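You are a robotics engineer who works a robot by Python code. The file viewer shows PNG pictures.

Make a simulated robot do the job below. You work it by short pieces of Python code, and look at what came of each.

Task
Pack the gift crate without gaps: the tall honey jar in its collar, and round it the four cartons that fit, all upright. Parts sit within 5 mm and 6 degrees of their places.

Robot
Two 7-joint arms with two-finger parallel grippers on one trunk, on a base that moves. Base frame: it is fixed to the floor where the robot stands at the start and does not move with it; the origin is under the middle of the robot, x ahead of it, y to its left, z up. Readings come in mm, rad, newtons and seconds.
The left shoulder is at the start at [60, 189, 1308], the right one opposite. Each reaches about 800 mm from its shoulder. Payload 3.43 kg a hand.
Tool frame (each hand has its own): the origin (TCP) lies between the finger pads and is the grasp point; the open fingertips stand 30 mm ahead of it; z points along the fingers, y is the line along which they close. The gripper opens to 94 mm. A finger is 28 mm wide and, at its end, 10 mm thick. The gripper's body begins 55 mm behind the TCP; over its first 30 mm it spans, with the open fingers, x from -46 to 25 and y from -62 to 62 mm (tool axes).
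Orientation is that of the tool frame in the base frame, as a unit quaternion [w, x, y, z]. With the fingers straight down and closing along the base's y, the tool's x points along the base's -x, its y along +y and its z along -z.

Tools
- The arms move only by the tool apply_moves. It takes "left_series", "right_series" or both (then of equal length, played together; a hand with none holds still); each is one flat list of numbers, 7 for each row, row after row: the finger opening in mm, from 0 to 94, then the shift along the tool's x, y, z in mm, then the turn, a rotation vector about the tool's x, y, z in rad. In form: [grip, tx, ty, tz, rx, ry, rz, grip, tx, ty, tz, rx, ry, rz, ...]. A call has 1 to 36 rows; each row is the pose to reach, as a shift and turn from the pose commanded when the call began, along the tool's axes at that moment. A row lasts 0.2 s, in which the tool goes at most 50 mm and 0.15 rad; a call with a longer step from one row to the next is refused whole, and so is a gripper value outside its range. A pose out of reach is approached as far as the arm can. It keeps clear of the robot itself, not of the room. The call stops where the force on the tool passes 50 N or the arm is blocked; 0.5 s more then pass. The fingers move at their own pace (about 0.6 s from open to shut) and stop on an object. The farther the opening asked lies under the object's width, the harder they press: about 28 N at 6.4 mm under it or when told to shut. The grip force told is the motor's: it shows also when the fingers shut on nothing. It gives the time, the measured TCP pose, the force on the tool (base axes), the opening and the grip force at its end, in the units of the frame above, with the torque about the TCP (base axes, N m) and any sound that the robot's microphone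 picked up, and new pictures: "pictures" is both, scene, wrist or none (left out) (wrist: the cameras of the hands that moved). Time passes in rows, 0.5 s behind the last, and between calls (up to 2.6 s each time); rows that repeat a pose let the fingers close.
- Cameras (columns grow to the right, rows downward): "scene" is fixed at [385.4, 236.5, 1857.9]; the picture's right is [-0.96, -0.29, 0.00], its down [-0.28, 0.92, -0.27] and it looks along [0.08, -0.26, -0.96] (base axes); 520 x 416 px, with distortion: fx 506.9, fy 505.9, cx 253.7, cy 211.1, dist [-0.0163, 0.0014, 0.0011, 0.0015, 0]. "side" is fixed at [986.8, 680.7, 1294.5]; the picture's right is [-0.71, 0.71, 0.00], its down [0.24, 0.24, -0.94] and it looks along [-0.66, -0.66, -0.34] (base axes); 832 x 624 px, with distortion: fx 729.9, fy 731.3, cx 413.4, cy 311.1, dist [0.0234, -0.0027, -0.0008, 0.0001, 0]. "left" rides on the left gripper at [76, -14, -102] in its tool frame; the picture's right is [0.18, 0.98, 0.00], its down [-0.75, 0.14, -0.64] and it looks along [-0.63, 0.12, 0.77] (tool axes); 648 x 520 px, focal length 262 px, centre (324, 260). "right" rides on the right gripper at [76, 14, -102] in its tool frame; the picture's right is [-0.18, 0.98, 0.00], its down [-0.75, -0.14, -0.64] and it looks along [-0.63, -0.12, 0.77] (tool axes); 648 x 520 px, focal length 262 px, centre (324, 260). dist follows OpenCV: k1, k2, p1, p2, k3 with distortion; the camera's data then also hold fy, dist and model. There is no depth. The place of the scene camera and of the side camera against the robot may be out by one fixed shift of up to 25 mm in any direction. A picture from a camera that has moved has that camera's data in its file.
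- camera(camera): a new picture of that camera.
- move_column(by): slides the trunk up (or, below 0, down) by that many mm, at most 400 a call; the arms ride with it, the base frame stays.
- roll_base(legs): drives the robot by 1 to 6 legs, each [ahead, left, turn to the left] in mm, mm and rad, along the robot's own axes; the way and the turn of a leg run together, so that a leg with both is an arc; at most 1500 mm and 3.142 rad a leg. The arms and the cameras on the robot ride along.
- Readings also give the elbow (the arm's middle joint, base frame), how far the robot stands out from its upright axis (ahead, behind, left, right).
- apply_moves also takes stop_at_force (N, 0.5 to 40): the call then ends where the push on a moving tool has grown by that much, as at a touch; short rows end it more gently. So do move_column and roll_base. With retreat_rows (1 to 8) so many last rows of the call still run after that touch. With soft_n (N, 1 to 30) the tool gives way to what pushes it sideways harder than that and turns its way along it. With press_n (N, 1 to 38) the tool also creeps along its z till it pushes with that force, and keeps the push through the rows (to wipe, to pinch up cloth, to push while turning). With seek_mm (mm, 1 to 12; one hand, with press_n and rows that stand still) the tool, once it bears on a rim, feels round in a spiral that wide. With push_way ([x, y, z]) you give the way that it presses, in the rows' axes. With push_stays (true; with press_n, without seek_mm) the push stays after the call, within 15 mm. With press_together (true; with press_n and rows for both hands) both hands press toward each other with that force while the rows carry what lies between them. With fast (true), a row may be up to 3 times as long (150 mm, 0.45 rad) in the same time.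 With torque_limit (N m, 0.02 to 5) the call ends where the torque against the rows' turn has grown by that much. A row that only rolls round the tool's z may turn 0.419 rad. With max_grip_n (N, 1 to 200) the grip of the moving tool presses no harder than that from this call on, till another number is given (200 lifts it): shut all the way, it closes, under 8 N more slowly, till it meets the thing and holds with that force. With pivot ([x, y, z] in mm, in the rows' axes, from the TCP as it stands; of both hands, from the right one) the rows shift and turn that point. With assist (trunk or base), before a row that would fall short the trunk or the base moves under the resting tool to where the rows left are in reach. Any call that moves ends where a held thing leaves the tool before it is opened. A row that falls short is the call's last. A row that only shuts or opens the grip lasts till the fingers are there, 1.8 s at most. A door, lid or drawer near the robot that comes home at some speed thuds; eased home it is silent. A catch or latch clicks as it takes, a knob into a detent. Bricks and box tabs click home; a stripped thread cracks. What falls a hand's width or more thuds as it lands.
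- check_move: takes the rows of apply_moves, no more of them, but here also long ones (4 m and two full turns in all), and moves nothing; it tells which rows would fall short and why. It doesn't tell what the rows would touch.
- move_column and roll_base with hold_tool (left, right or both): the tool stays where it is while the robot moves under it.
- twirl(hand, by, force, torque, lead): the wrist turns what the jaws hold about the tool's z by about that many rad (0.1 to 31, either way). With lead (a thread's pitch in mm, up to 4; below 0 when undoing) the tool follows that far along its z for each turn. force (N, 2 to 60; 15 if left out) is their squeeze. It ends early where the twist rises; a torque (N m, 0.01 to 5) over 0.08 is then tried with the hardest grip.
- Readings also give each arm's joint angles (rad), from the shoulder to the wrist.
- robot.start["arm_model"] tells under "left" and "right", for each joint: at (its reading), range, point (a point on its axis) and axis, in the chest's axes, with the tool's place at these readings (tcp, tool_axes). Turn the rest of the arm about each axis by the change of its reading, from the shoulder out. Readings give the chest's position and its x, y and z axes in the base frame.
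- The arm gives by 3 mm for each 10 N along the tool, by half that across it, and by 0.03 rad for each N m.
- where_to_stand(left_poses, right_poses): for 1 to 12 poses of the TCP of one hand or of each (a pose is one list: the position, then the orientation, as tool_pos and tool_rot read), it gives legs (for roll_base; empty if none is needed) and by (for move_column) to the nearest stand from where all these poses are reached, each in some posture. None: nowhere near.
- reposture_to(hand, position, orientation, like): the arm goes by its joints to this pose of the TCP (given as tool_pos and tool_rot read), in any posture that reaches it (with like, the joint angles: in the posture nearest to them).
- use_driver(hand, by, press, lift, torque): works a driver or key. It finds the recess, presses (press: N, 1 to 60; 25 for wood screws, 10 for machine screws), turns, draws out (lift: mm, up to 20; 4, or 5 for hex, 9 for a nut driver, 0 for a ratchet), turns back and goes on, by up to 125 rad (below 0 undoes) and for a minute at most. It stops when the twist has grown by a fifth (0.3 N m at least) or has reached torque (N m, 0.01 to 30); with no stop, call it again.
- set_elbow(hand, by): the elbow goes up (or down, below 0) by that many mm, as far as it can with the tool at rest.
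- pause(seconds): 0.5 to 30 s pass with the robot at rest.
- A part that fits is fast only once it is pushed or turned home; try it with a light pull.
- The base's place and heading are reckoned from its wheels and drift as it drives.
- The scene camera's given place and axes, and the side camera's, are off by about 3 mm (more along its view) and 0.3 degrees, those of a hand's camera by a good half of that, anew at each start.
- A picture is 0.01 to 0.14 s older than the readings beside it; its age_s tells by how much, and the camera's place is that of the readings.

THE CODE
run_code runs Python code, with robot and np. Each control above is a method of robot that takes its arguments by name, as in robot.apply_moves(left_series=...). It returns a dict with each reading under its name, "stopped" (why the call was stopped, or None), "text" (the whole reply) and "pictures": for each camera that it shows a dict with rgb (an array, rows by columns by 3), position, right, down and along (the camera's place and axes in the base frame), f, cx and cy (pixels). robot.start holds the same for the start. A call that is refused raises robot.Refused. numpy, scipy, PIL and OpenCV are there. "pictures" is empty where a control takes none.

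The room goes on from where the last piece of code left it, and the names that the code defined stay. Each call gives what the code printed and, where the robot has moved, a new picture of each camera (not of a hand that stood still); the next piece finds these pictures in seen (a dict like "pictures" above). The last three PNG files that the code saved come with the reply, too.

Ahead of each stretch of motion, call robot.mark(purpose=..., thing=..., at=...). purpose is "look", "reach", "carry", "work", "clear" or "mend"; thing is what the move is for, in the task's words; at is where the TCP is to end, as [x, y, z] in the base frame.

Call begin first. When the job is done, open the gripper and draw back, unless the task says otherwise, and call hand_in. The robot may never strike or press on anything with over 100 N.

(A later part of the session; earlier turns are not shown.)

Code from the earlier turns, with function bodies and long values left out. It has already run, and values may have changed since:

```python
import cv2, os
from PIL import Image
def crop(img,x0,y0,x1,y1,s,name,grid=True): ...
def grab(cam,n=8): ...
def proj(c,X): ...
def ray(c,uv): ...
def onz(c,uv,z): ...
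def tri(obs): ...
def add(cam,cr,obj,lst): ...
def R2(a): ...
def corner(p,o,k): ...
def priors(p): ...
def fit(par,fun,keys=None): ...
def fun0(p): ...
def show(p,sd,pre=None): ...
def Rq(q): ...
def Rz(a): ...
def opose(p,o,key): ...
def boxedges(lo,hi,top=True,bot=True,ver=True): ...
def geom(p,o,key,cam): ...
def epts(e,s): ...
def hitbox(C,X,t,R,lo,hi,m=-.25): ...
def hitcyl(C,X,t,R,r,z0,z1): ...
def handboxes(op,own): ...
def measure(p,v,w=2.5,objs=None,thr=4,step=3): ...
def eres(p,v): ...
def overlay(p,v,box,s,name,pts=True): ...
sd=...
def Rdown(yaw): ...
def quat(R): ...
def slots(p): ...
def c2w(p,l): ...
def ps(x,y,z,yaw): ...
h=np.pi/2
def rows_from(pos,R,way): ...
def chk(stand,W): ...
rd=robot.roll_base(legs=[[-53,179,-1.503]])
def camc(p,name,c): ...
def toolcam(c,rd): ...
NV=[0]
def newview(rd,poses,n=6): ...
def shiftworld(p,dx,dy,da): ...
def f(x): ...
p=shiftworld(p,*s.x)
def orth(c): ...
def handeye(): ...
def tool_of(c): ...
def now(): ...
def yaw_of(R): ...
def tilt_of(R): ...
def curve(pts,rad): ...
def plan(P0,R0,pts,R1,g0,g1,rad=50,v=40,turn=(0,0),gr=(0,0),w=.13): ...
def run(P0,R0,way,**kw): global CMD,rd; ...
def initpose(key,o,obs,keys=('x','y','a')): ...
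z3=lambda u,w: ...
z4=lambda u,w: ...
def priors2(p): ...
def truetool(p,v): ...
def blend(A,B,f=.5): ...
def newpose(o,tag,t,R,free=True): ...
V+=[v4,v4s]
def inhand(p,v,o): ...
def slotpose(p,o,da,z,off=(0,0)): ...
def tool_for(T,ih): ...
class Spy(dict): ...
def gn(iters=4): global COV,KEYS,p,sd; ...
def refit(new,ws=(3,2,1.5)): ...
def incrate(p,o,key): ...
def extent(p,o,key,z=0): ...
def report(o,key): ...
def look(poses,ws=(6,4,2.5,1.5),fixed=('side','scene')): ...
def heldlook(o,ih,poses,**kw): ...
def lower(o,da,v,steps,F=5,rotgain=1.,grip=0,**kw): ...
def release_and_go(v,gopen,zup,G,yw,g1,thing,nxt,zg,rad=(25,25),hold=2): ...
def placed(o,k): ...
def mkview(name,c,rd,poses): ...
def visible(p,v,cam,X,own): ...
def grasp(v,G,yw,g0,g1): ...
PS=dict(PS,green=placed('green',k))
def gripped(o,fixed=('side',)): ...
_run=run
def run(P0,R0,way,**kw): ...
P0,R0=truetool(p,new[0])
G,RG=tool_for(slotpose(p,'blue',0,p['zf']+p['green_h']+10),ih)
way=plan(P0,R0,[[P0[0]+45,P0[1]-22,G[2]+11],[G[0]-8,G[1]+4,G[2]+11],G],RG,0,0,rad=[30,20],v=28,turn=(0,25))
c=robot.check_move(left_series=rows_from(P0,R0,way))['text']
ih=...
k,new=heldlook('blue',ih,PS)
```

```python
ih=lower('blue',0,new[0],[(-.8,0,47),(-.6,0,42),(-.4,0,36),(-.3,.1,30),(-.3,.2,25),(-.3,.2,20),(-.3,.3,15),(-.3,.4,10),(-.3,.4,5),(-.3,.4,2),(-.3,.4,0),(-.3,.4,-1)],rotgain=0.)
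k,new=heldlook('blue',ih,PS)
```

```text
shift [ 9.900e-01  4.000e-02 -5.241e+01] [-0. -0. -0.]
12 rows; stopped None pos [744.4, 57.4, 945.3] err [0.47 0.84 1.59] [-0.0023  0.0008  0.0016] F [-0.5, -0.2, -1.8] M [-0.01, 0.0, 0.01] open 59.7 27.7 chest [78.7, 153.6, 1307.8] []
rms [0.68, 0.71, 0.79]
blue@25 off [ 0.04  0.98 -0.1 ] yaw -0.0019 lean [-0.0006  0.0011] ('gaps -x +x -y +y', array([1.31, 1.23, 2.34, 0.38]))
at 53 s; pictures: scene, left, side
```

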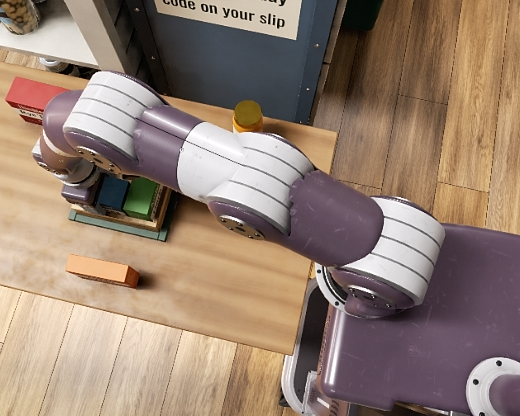

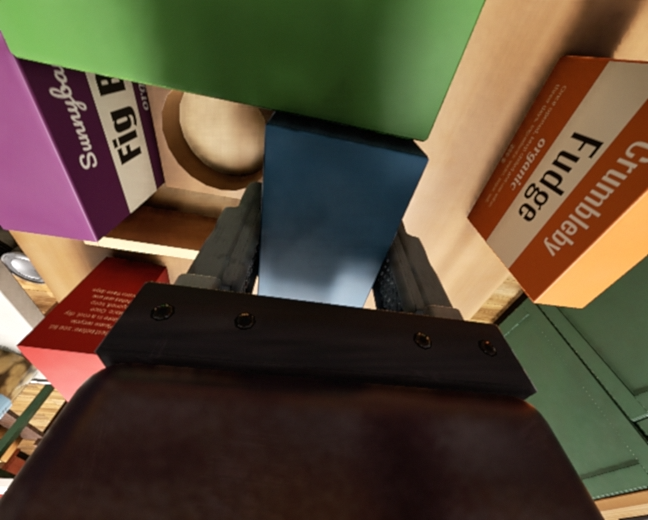

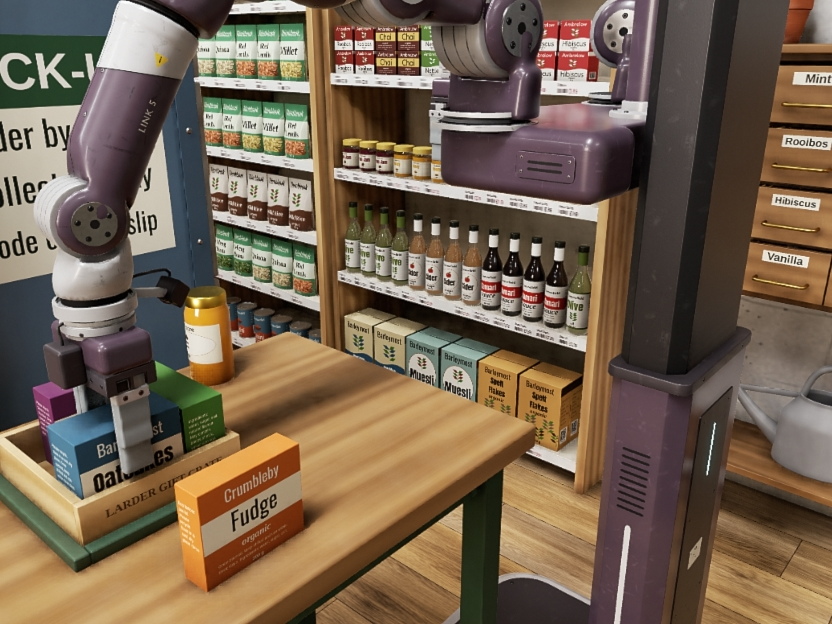

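```python
zg=p['zt']+p['orange_h']-11
def og(): return np.array([p['orange_x'],p['orange_y']])+R2(p['orange_a'])@np.array([-8,0])
release_and_go(new[0],75,1024,[*og(),990],p['orange_a'],57,'Oatcakes carton','Fudge carton',zg,rad=(22,25))
PS=dict(PS,blue=placed('blue',k))
```

```text
1 rows; stopped None pos [744.2, 57.6, 945.3] err [-0.05  0.59  1.06] [-0.001   0.001   0.0017] F [0.3, -0.4, 0.2] M [-0.04, 0.01, 0.01] open 75.4 0.1 chest [78.3, 153.9, 1307.8] []
every row is in reach
10 rows; stopped None pos [686.3, 196.9, 989.7] err [-1.88  0.66 -0.18] [-0.0074  0.0007  0.0024] F [-0.3, -0.5, 0.6] M [-0.02, 0.01, -0.02] open 56.4 0.0 chest [80.3, 155.0, 1308.5] []
at 57 s; pictures: scene, left, side
```

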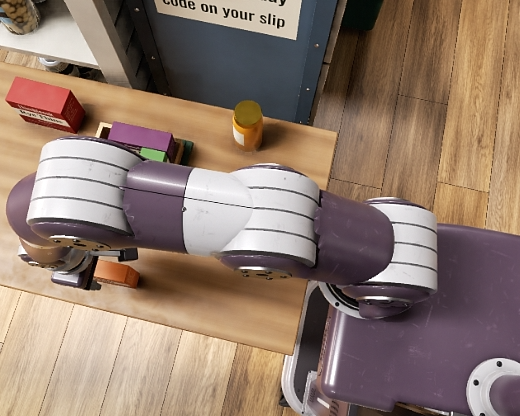

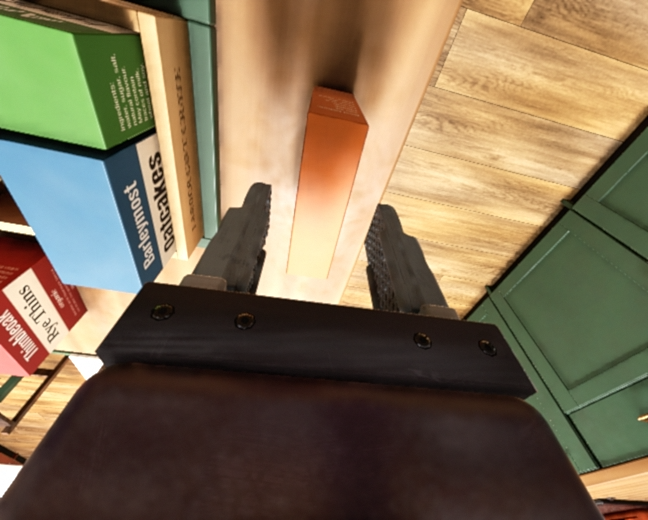

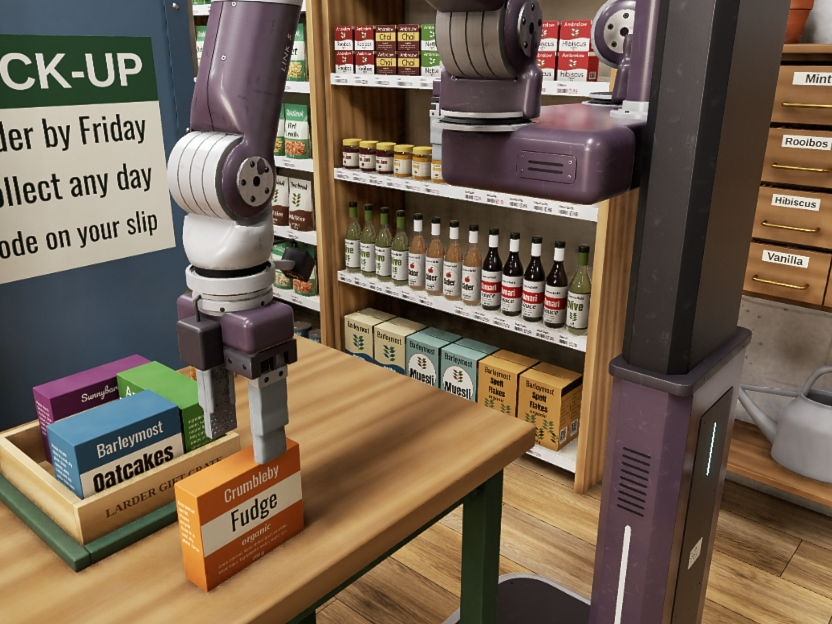

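```python
new=look(PS,fixed=('side',))
for o in('purple','green','blue'):report(o,PS[o])
T=truetool(p,new[0]);print(T[0],yaw_of(T[1]),tilt_of(T[1]));show(p,sd,('orange','z','left',f'v{NV[0]}'))
assert np.sqrt((eres(p,new[0])**2).mean())<1.5
grasp(new[0],np.array([*og(),p['zt']+p['orange_h']-11]),p['orange_a'],57,48)
```

```text
rms [0.89, 0.7]
purple@14 off [-0.07 -0.2   0.  ] yaw 0.0104 lean [0. 0.] ('gaps -x +x -y +y', array([1.1 , 1.24, 0.69, 1.1 ]))
green@20 off [ 0.03 -0.2   0.  ] yaw 0.0078 lean [0. 0.] ('gaps -x +x -y +y', array([1.26, 1.19, 0.9 , 1.3 ]))
blue@26 off [0.06 0.9  0.  ] yaw 0.0015 lean [0. 0.] ('gaps -x +x -y +y', array([1.34, 1.23, 2.27, 0.46]))
[686.24337575 196.54146462 989.68294432] 0.11119323607662049 [-0.00822439  0.00126819]
zt=850.2±1.1; zf=858.3±1.1; zc=881.9±1.1; zr=902.6±1.1; orange_x=695.1±0.35; orange_y=197.0±0.35; orange_a=0.1100±0.00096; orange_lx=111.3±0.11; orange_ly=31.5±0.043; orange_h=95.0±0.099; left0=0.8±0.27; left1=-0.0438±0.7; left2=0.9±0.88; left3=-0.0017±0.00056; left4=0.0016±0.00063; left5=-0.0005±0.00072; v20_0=-0.3939±0.31; v20_1=0.6±0.27; v20_2=0.6±0.26; v20_3=0.0008±0.00087; v20_4=-0.0013±0.00084; v20_5=0.0005±0.00075
7 rows; stopped None pos [686.8, 195.3, 935.6] err [-0.01 -1.03  0.13] [ 0.0052 -0.0013  0.0027] F [-0.3, 0.2, 0.8] M [0.04, -0.11, 0.0] open 36.1 27.8 chest [80.5, 155.1, 1308.5] []
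at 59 s; pictures: scene, left, side
```

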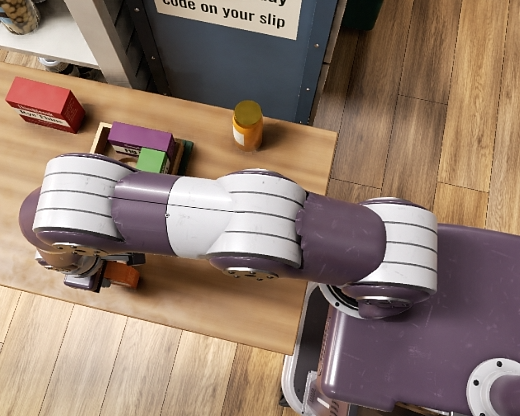

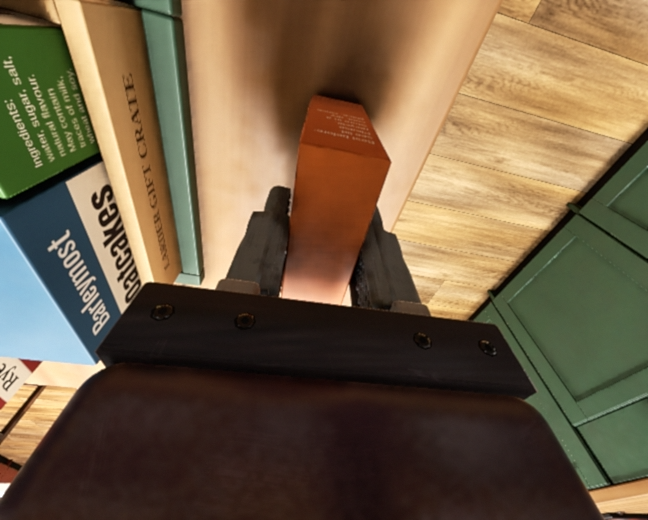

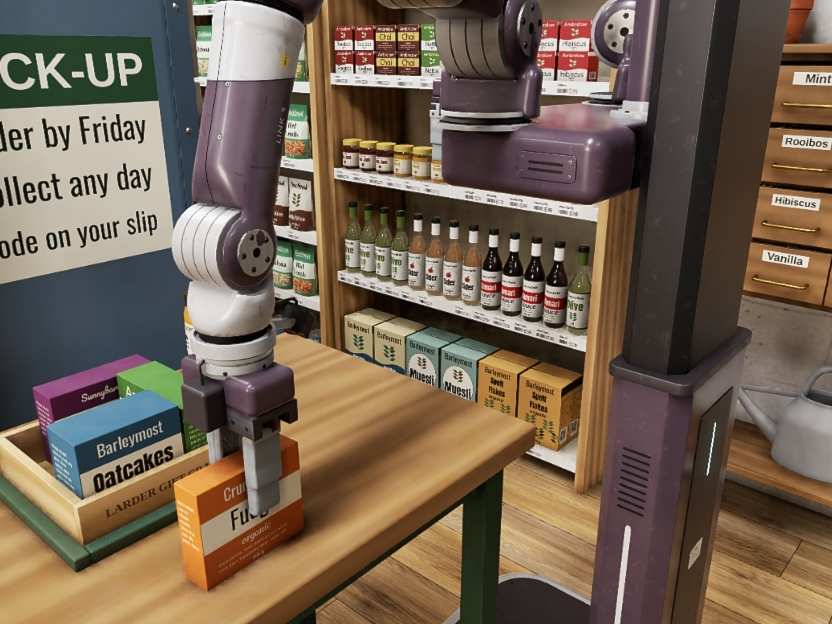

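```python
new,ih=gripped('orange');assert np.linalg.norm(ih[0]-[-8,0,85])<4
P0,R0=blend(CMD,truetool(p,new[0]),.6)
G,RG=tool_for(slotpose(p,'orange',-h,p['zf']+p['blue_h']+9,(-.5,1)),ih);print(G,yaw_of(RG))
way=plan(P0,R0,[[P0[0],P0[1],G[2]+11],[G[0]-3,G[1]+8,G[2]+11],G],RG,0,0,rad=[50,20],v=28,turn=(70,15))
c=robot.check_move(left_series=rows_from(P0,R0,way))['text'];print(c);assert c.startswith('every row')
robot.mark(purpose='carry',thing='Fudge carton',at=[float(G[0]),float(G[1]),943.])
if run(P0,R0,way):
    k,new=heldlook('orange',ih,PS)
    overlay(p,new[0],(50,0,548,320),3,'a.png');overlay(p,new[1],(0,250,300,580),4,'b.png')
print(rd['left_joint angles'])
```

```text
rms [0.79, 0.77]
in hand [-6.61  0.2  83.69] [[-1.0, 0.002, -0.0061], [0.0021, 1.0, -0.0067], [0.006, -0.0067, -1.0]]
[ 785.76509032  -18.83957132 1049.87480754] -1.5004369701875462
every row is in reach
20 rows; stopped None pos [784.7, -18.9, 1049.4] err [-0.78 -0.58 -0.69] [ 0.0042 -0.0015 -0.0012] F [0.3, 0.5, -1.9] M [-0.01, -0.01, -0.04] open 36.2 28.2 chest [79.7, 152.2, 1307.4] []
rms [0.87, 0.77, 0.66]
orange@28 off [ -0.9    1.1  107.38] yaw -0.0082 lean [ 0.0013 -0.004 ] ('gaps -x +x -y +y', array([-0.  ,  1.81,  2.32,  0.12]))
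[1.239, 1.164, -0.049, 1.18, 0.005, 0.848, -1.258]
at 64 s; pictures: scene, left, side, a.png, b.png
```

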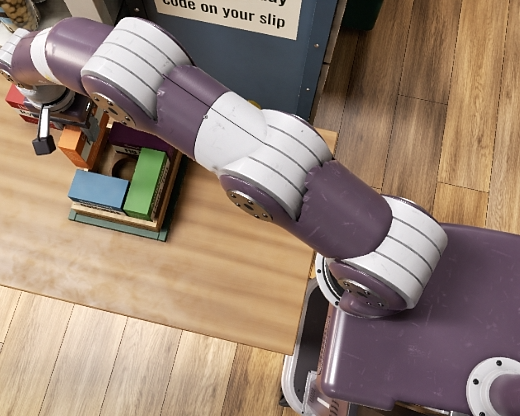

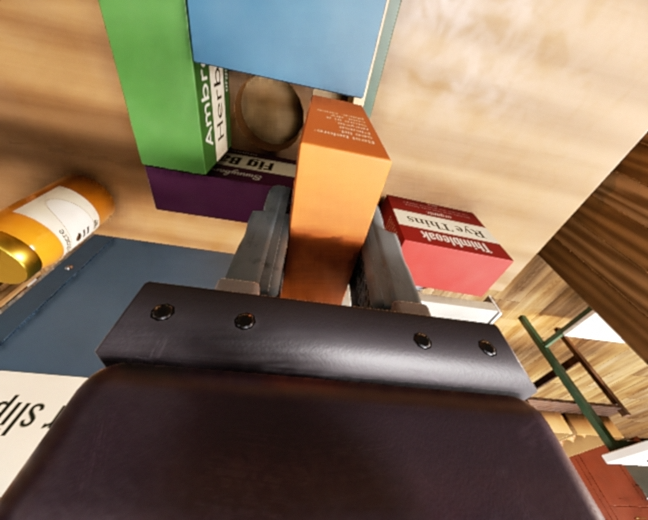

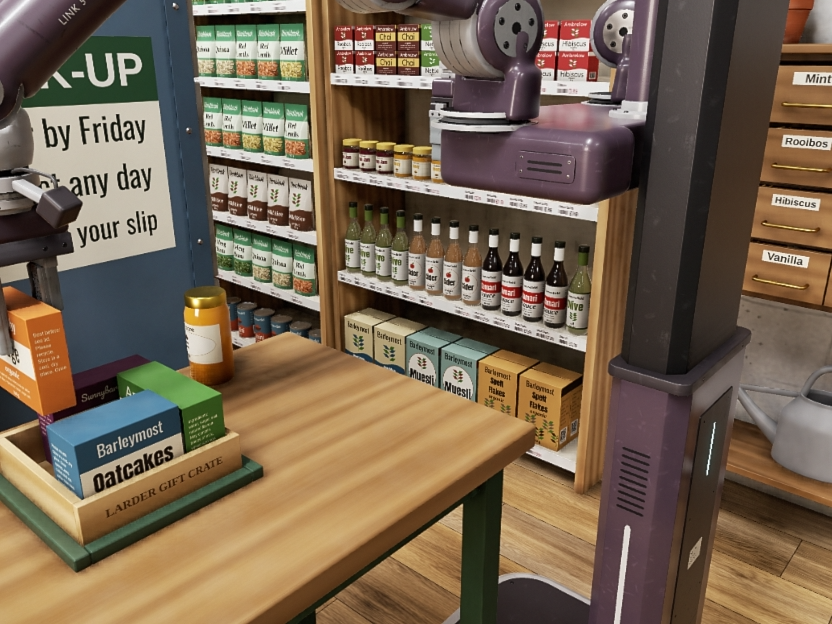

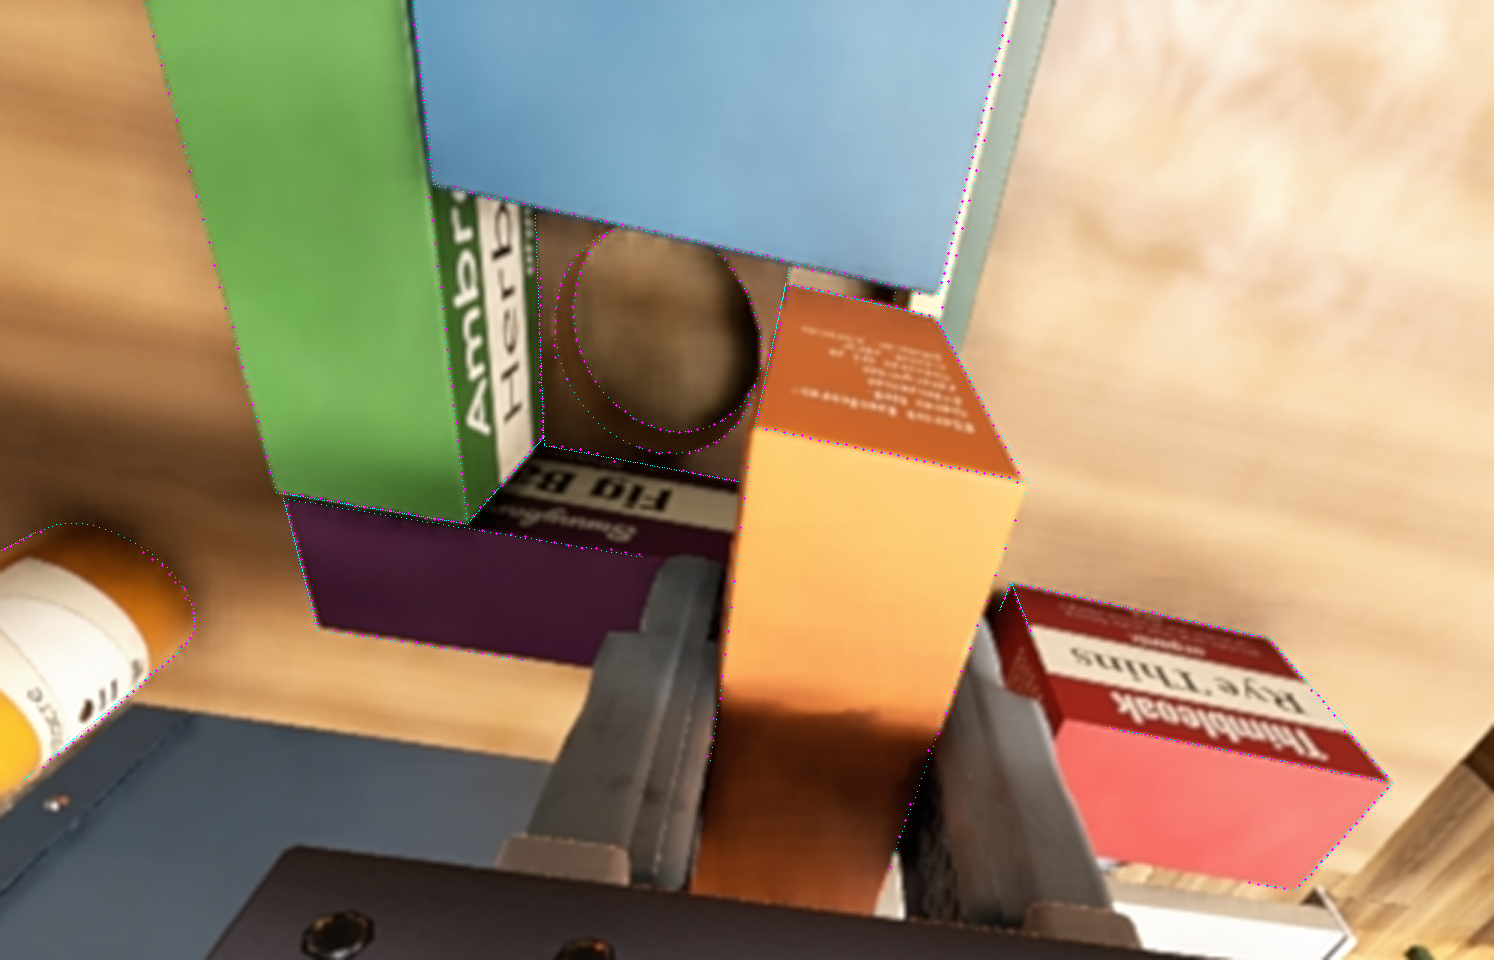

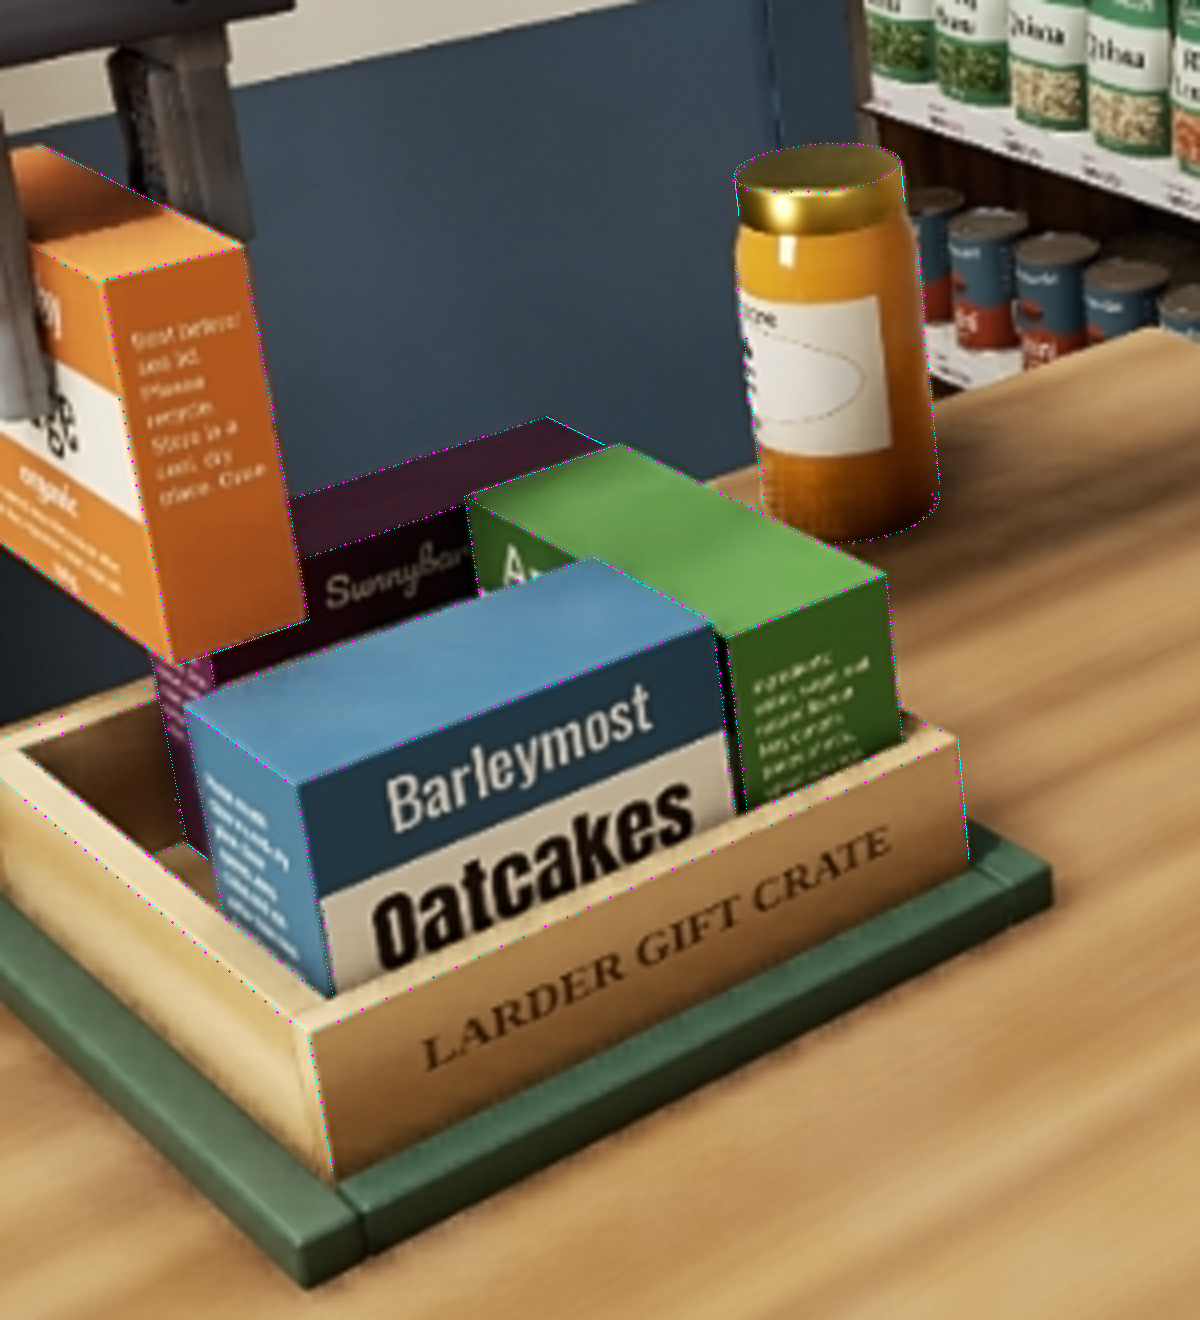

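```python
ih=lower('orange',-h,new[0],[(-.2,.6,102),(.4,.4,97),(.6,.4,92),(.6,.4,86),(.3,.6,78),(0,.8,69),(-.4,.9,60),(-.5,1,52)],rotgain=.6)
k,new=heldlook('orange',ih,PS)
```

```text
shift [  0.3    0.12 -55.4 ] [-0.0023 -0.0009  0.0049]
8 rows; stopped None pos [785.8, -19.9, 994.2] err [ 2.16 -0.25 -0.27] [-0.0003  0.0039 -0.004 ] F [0.3, -0.5, -2.0] M [-0.01, -0.01, 0.01] open 36.2 28.4 chest [80.1, 152.2, 1307.4] []
rms [0.76, 0.74, 0.8]
orange@29 off [ 0.75  0.64 51.81] yaw 0.0031 lean [0.0033 0.0048] ('gaps -x +x -y +y', array([1.92, 0.43, 1.94, 0.66]))
at 66 s; pictures: scene, left, side
```

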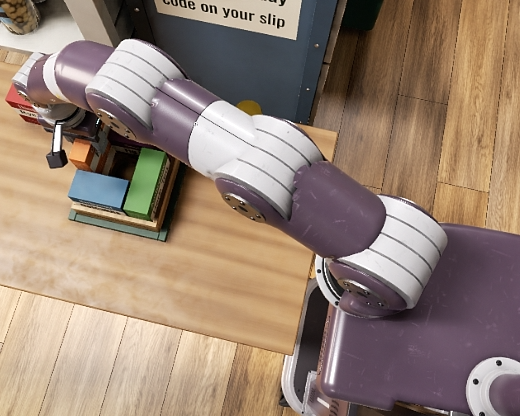

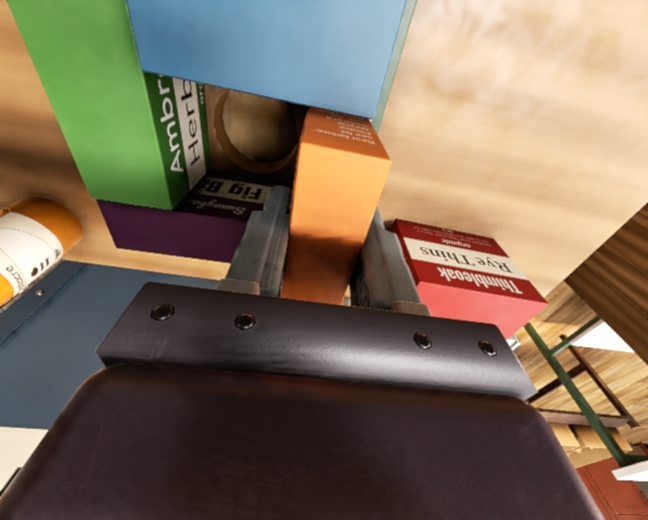

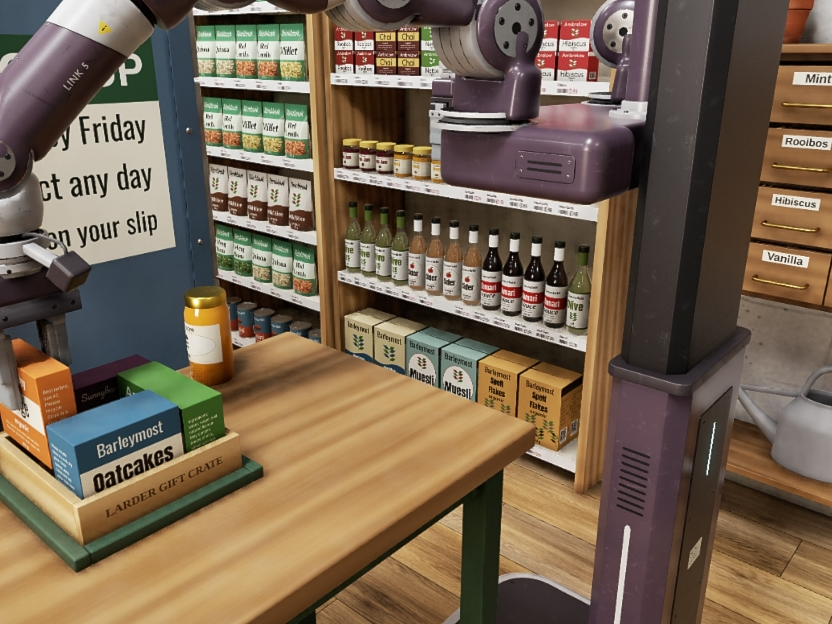

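```python
ih=lower('orange',-h,new[0],[(-.4,.8,48),(-.5,.8,44),(-.5,.8,40),(-.2,.8,35),(0,.8,30)],rotgain=.3)
k,new=heldlook('orange',ih,PS)
```

```text
shift [-8.30e-01 -2.00e-02 -2.18e+01] [ 0.0015 -0.0009 -0.0009]
5 rows; stopped None pos [785.3, -18.3, 972.4] err [-0.79 -1.67  1.16] [-0.0041 -0.0001  0.0017] F [0.1, 0.4, -1.6] M [0.01, 0.01, -0.02] open 36.2 28.1 chest [80.1, 152.1, 1307.4] []
rms [0.75, 0.76, 0.81]
orange@30 off [-1.1   0.83 30.57] yaw 0.0048 lean [0.011  0.0089] ('gaps -x +x -y +y', array([-0.01,  2.18,  2.1 ,  0.45]))
at 68 s; pictures: scene, left, side
```

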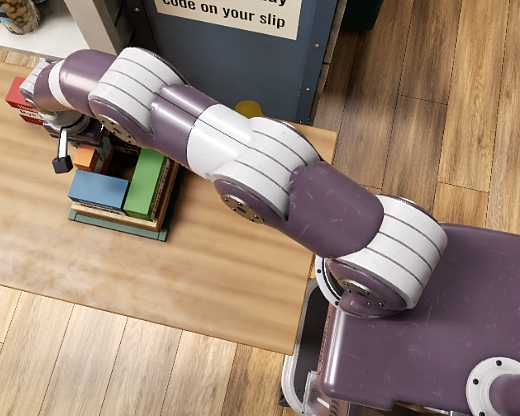

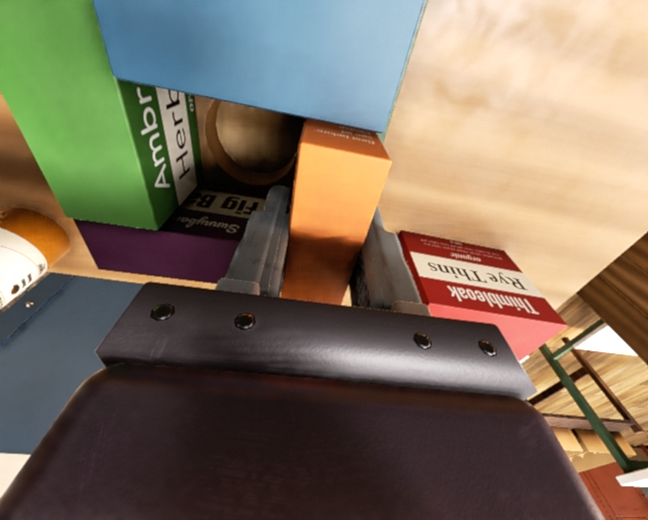

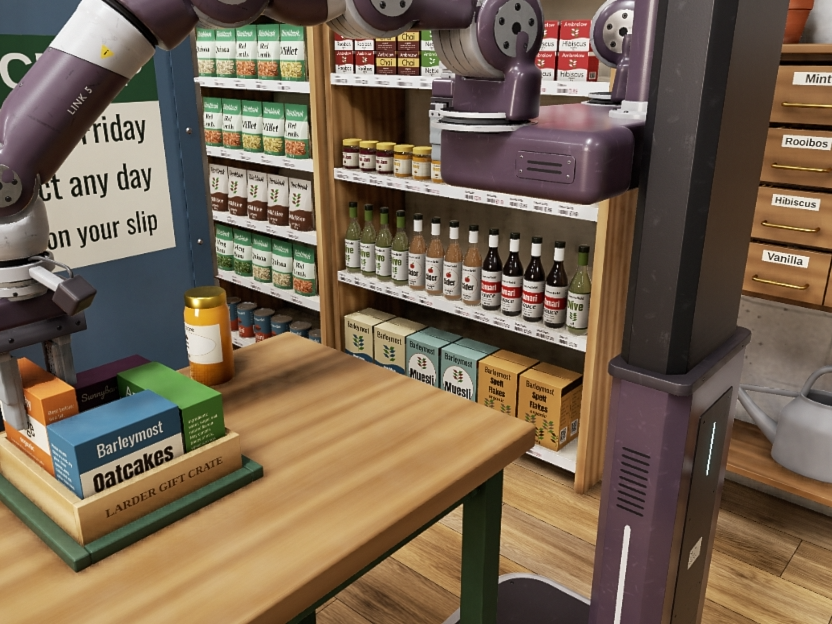

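```python
ih=lower('orange',-h,new[0],[(.1,.6,27.5),(.2,.5,24),(.1,.4,20),(0,.3,15),(-.1,.3,10),(-.2,.3,5),(-.2,.3,2),(-.2,.3,0),(-.2,.3,-1)],rotgain=.5)
k,new=heldlook('orange',ih,PS)
```

```text
shift [  0.52  -0.86 -31.53] [ 0.0048 -0.0052 -0.0024]
9 rows; stopped None pos [785.1, -19.3, 942.0] err [-0.17 -1.25  1.19] [-0.0081 -0.0023  0.0022] F [-0.3, -0.7, -0.2] M [-0.07, 0.06, 0.02] open 36.2 28.2 chest [79.2, 152.6, 1307.5] []
rms [0.89, 0.85, 0.83]
orange@31 off [-0.07  0.05  0.02] yaw -0.0074 lean [-0.0031  0.002 ] ('gaps -x +x -y +y', array([0.87, 1.  , 1.28, 1.17]))
at 70 s; pictures: scene, left, side
```

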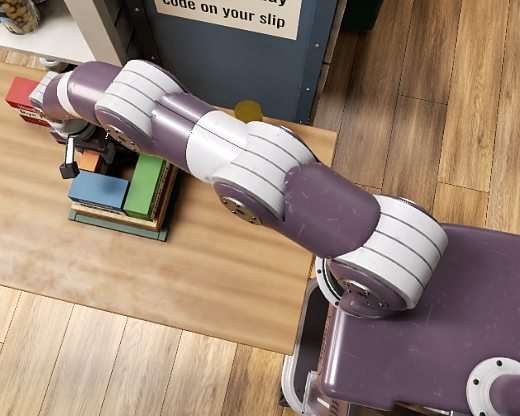

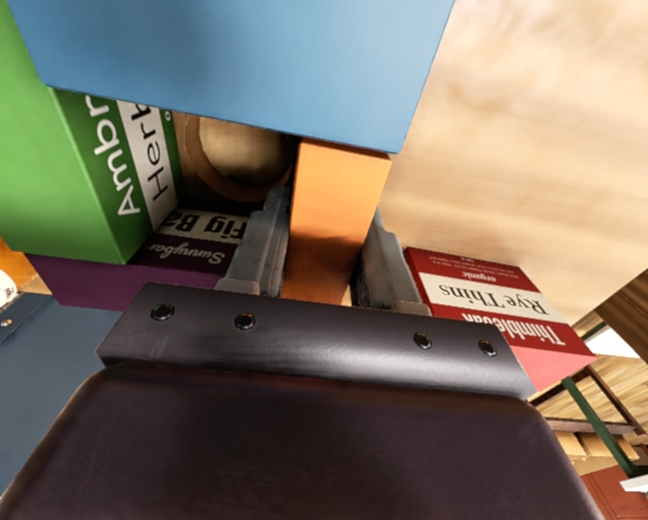

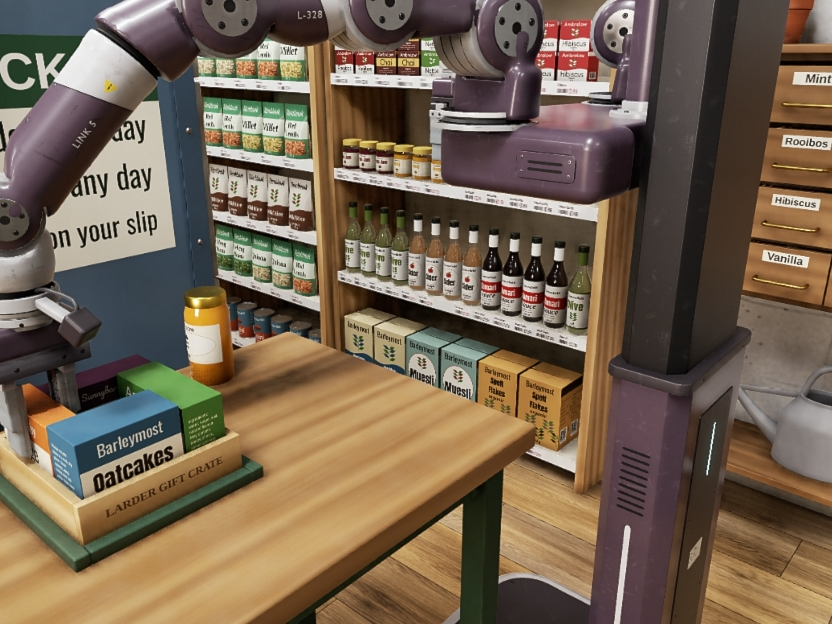

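```python
zg=p['zt']+p['jar_h']+14
release_and_go(new[0],52,1045,[p['jar_x'],p['jar_y'],1020],p['cr_a']-h,76,'Fudge carton','honey jar',zg,rad=(45,25))
PS=dict(PS,orange=placed('orange',k))
new=look(PS)
for o in('purple','green','blue','orange'):report(o,PS[o])
T=truetool(p,new[0]);print(T[0],yaw_of(T[1]),tilt_of(T[1]));show(p,sd,('jar','z','left',f'v{NV[0]}','co_'))
overlay(p,new[0],(150,0,648,320),3,'a.png');overlay(p,new[1],(140,200,270,400),6,'b.png')
for nm,v,box,s in[('a.png',new[0],(150,0),3),('b.png',new[1],(140,200),6)]:
    cam=camc(p,v['name'],v['c']);im=np.array(Image.open(nm))
    for s_ in(1,-1):
        for z in(30,20,10,0,-10,-20,-30):
            q=(proj(cam,T[0]+T[1]@np.array([11 if z>5 else 14,s_*rd['left_opening']/2,z]))[0]-box+.5)*s;cv2.circle(im,(int(q[0]),int(q[1])),2,(0,255,0),-1)
    Image.fromarray(im).save(nm)
```

```text
1 rows; stopped None pos [785.5, -19.7, 941.1] err [-1.42 -1.36 -0.99] [-0.0051 -0.0015  0.0032] F [-0.7, -0.9, 0.2] M [0.0, 0.01, 0.02] open 52.4 0.0 chest [79.8, 152.2, 1307.4] []
every row is in reach
14 rows; stopped None pos [522.3, -167.8, 1021.3] err [-0.49 -2.11  0.12] [0.0012 0.0004 0.0024] F [0.6, -0.5, -0.2] M [-0.01, 0.0, -0.01] open 76.1 0.1 chest [77.3, 153.1, 1311.6] []
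rms [0.8, 0.76, 0.69]
purple@14 off [ 0.01 -0.09  0.  ] yaw 0.0089 lean [0. 0.] ('gaps -x +x -y +y', array([1.28, 1.25, 0.92, 1.09]))
green@20 off [ 0.01 -0.07  0.  ] yaw 0.0079 lean [0. 0.] ('gaps -x +x -y +y', array([1.18, 1.15, 1.07, 1.22]))
blue@26 off [0.13 1.08 0.  ] yaw 0.0025 lean [0. 0.] ('gaps -x +x -y +y', array([1.39, 1.13, 2.43, 0.26]))
orange@32 off [0.97 0.38 0.  ] yaw 0.0026 lean [0. 0.] ('gaps -x +x -y +y', array([2.17, 0.23, 1.69, 0.93]))
[ 521.95479697 -167.78720071 1020.19077975] -1.4950811233728643 [0.00502646 0.00173928]
zt=850.5±1.1; zf=858.7±1.1; zc=882.2±1.1; zr=902.9±1.1; co_x=8.0±0.02; co_y=-7.9±0.027; co_lx=71.5±0.069; co_ly=71.7±0.077; left0=0.8±0.23; left1=0.0973±0.7; left2=1.0±0.86; left3=-0.0014±0.00051; left4=0.0017±0.00059; left5=-0.0000±0.00067; jar_x=521.2±0.27; jar_y=-165.1±0.28; jar_h=126.5±0.12; jar_r=30.0±0.033; jar_rl=27.0±0.042; co_r=31.2±0.034; v26_0=0.9±0.34; v26_1=1.1±0.32; v26_2=0.4519±0.28; v26_3=0.0040±0.0013; v26_4=0.0005±0.0011; v26_5=-0.0010±0.00086
at 74 s; pictures: scene, left, side, a.png, b.png
```

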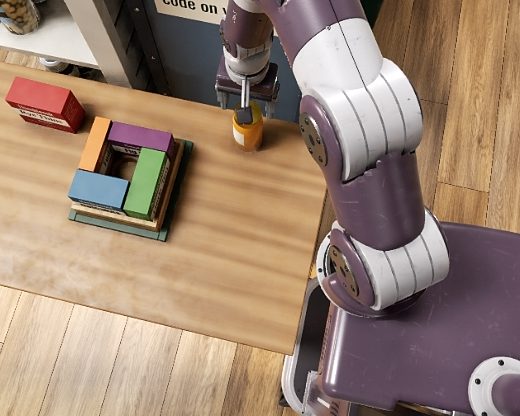

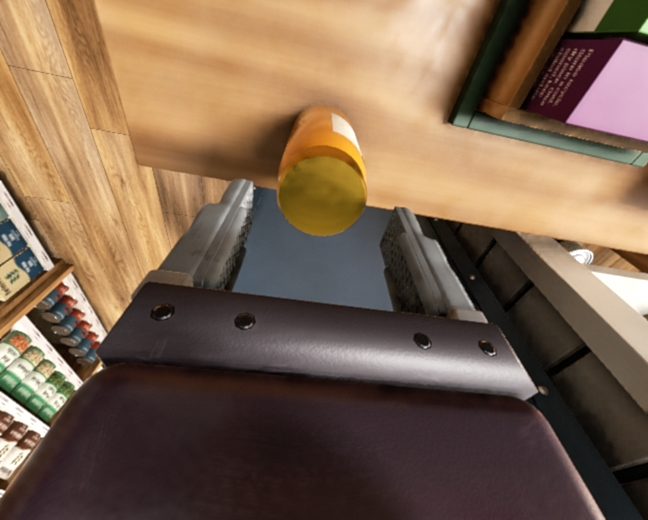

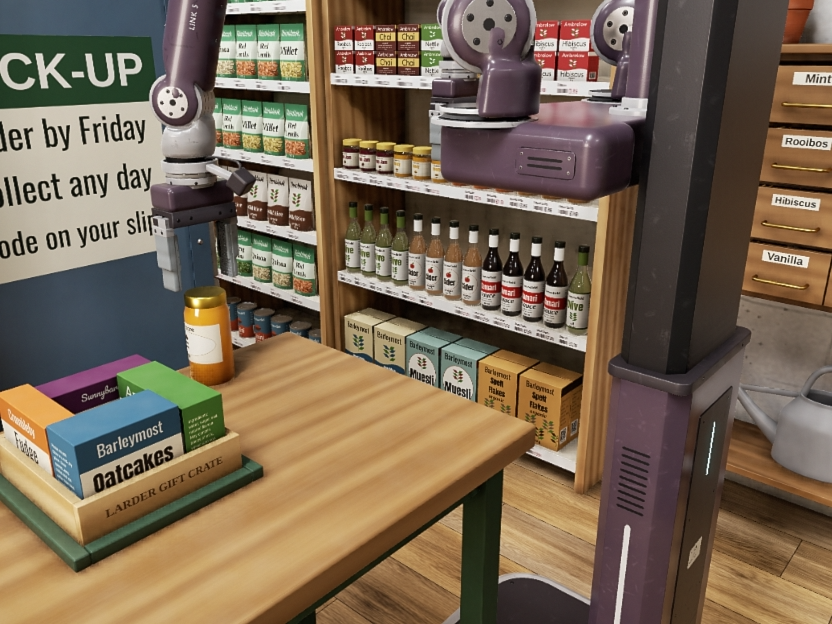

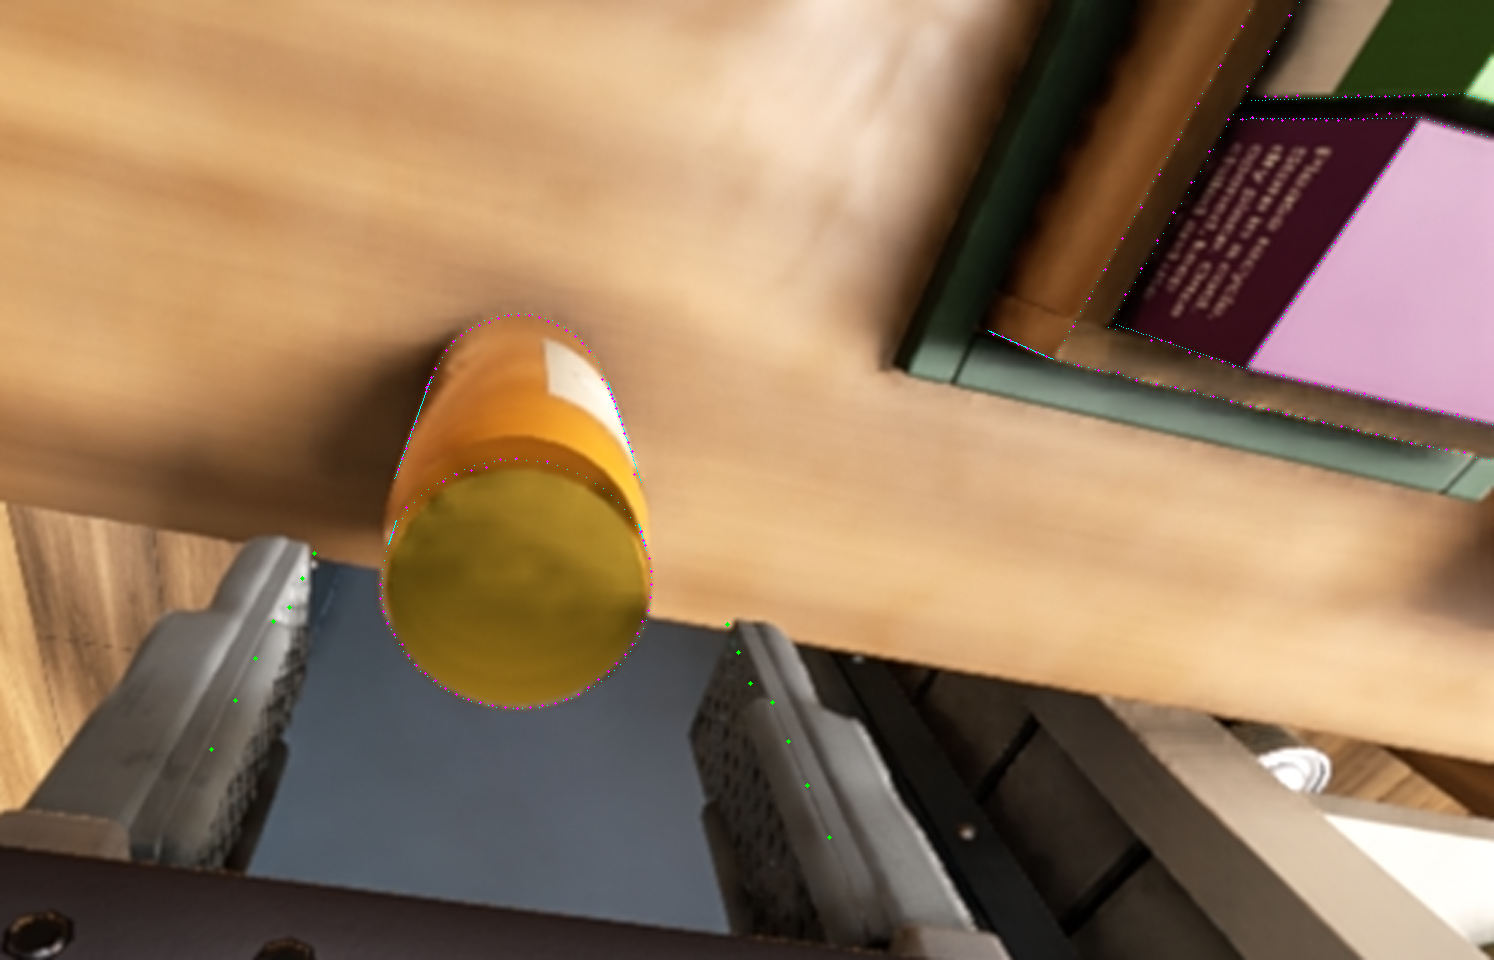

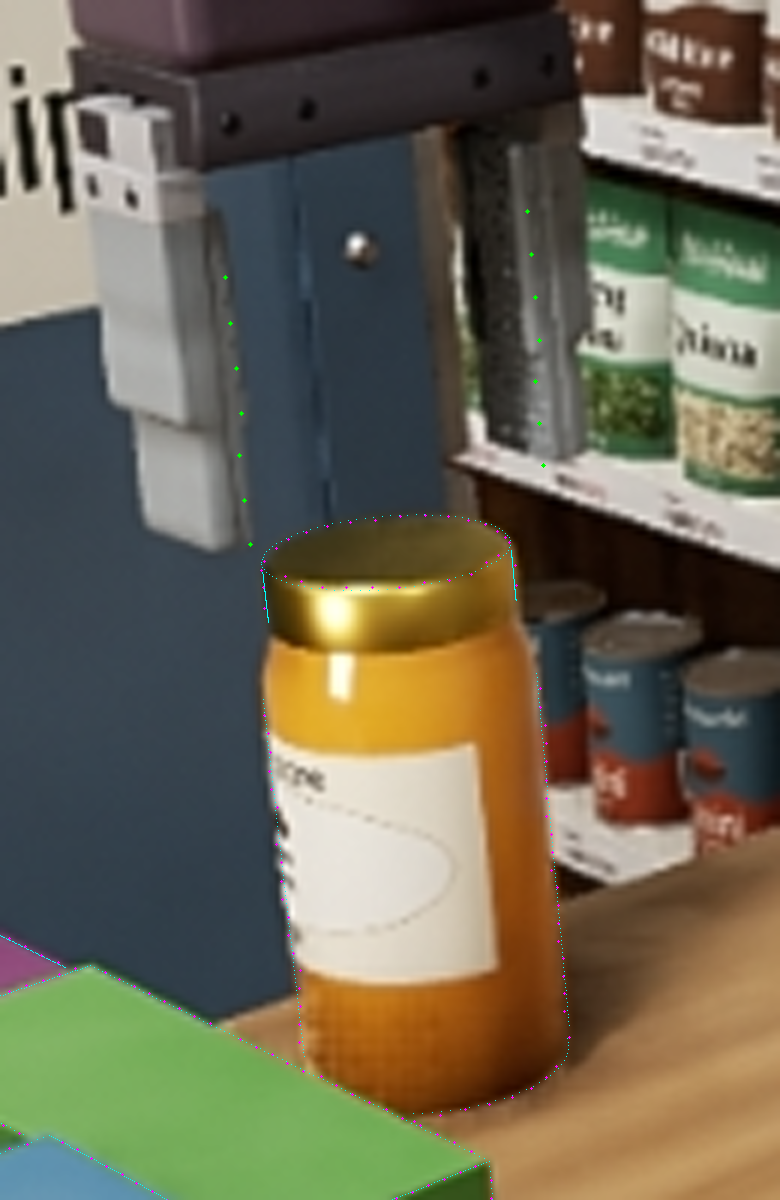

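```python
_geom=geom
def geom(p,o,key,cam):
    t,R,E,S=_geom(p,o,key,cam)
    if o=='jar':
        E[0]=('c',(0,0,p['jar_h']),p['jar_rt']);E[1]=('c',(0,0,1),p['jar_rb'])
        E.append(('c',(0,0,p['jar_h']-p['jar_lh']),p['jar_rl']))
    return t,R,E,S
p.update(jar_rt=26.1,jar_rb=29.5,jar_lh=15.5)
p['jar_y']-=.5
for it in range(2):
    for v in V[:-3]: measure(p,v,w=1.5)
    refit(new,ws=(3,2))
show(p,sd,('jar','z','left',f'v{NV[0]}','co_'))
T=truetool(p,new[0]);print(T[0],yaw_of(T[1]),tilt_of(T[1]))
overlay(p,new[0],(240,80,420,260),6,'a.png');overlay(p,new[1],(140,270,270,400),6,'b.png')
```

```text
rms [1.0, 1.01, 1.14]
rms [1.04, 1.01, 1.14]
zt=850.3±1.1; zf=858.5±1.1; zc=882.0±1.1; zr=902.7±1.1; co_x=7.9±0.02; co_y=-7.9±0.027; co_lx=71.5±0.069; co_ly=71.7±0.077; left0=0.7±0.23; left1=-0.0548±0.7; left2=0.9±0.86; left3=-0.0015±0.00052; left4=0.0019±0.00061; left5=-0.0000±0.00068; jar_x=521.0±0.27; jar_y=-165.4±0.28; jar_h=126.6±0.12; jar_r=30.1±0.033; jar_rl=27.4±0.043; co_r=31.2±0.034; v26_0=1.1±0.34; v26_1=0.3901±0.3; v26_2=0.3185±0.28; v26_3=0.0021±0.0012; v26_4=-0.0017±0.0011; v26_5=0.0013±0.00081; jar_rt=26.2±0.049; jar_rb=29.6±0.06; jar_lh=14.9±0.063
[ 521.75377271 -167.36856204 1019.96531577] -1.4983029955224871 [0.0030547  0.00142131]
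at 74 s; pictures: a.png, b.png
```

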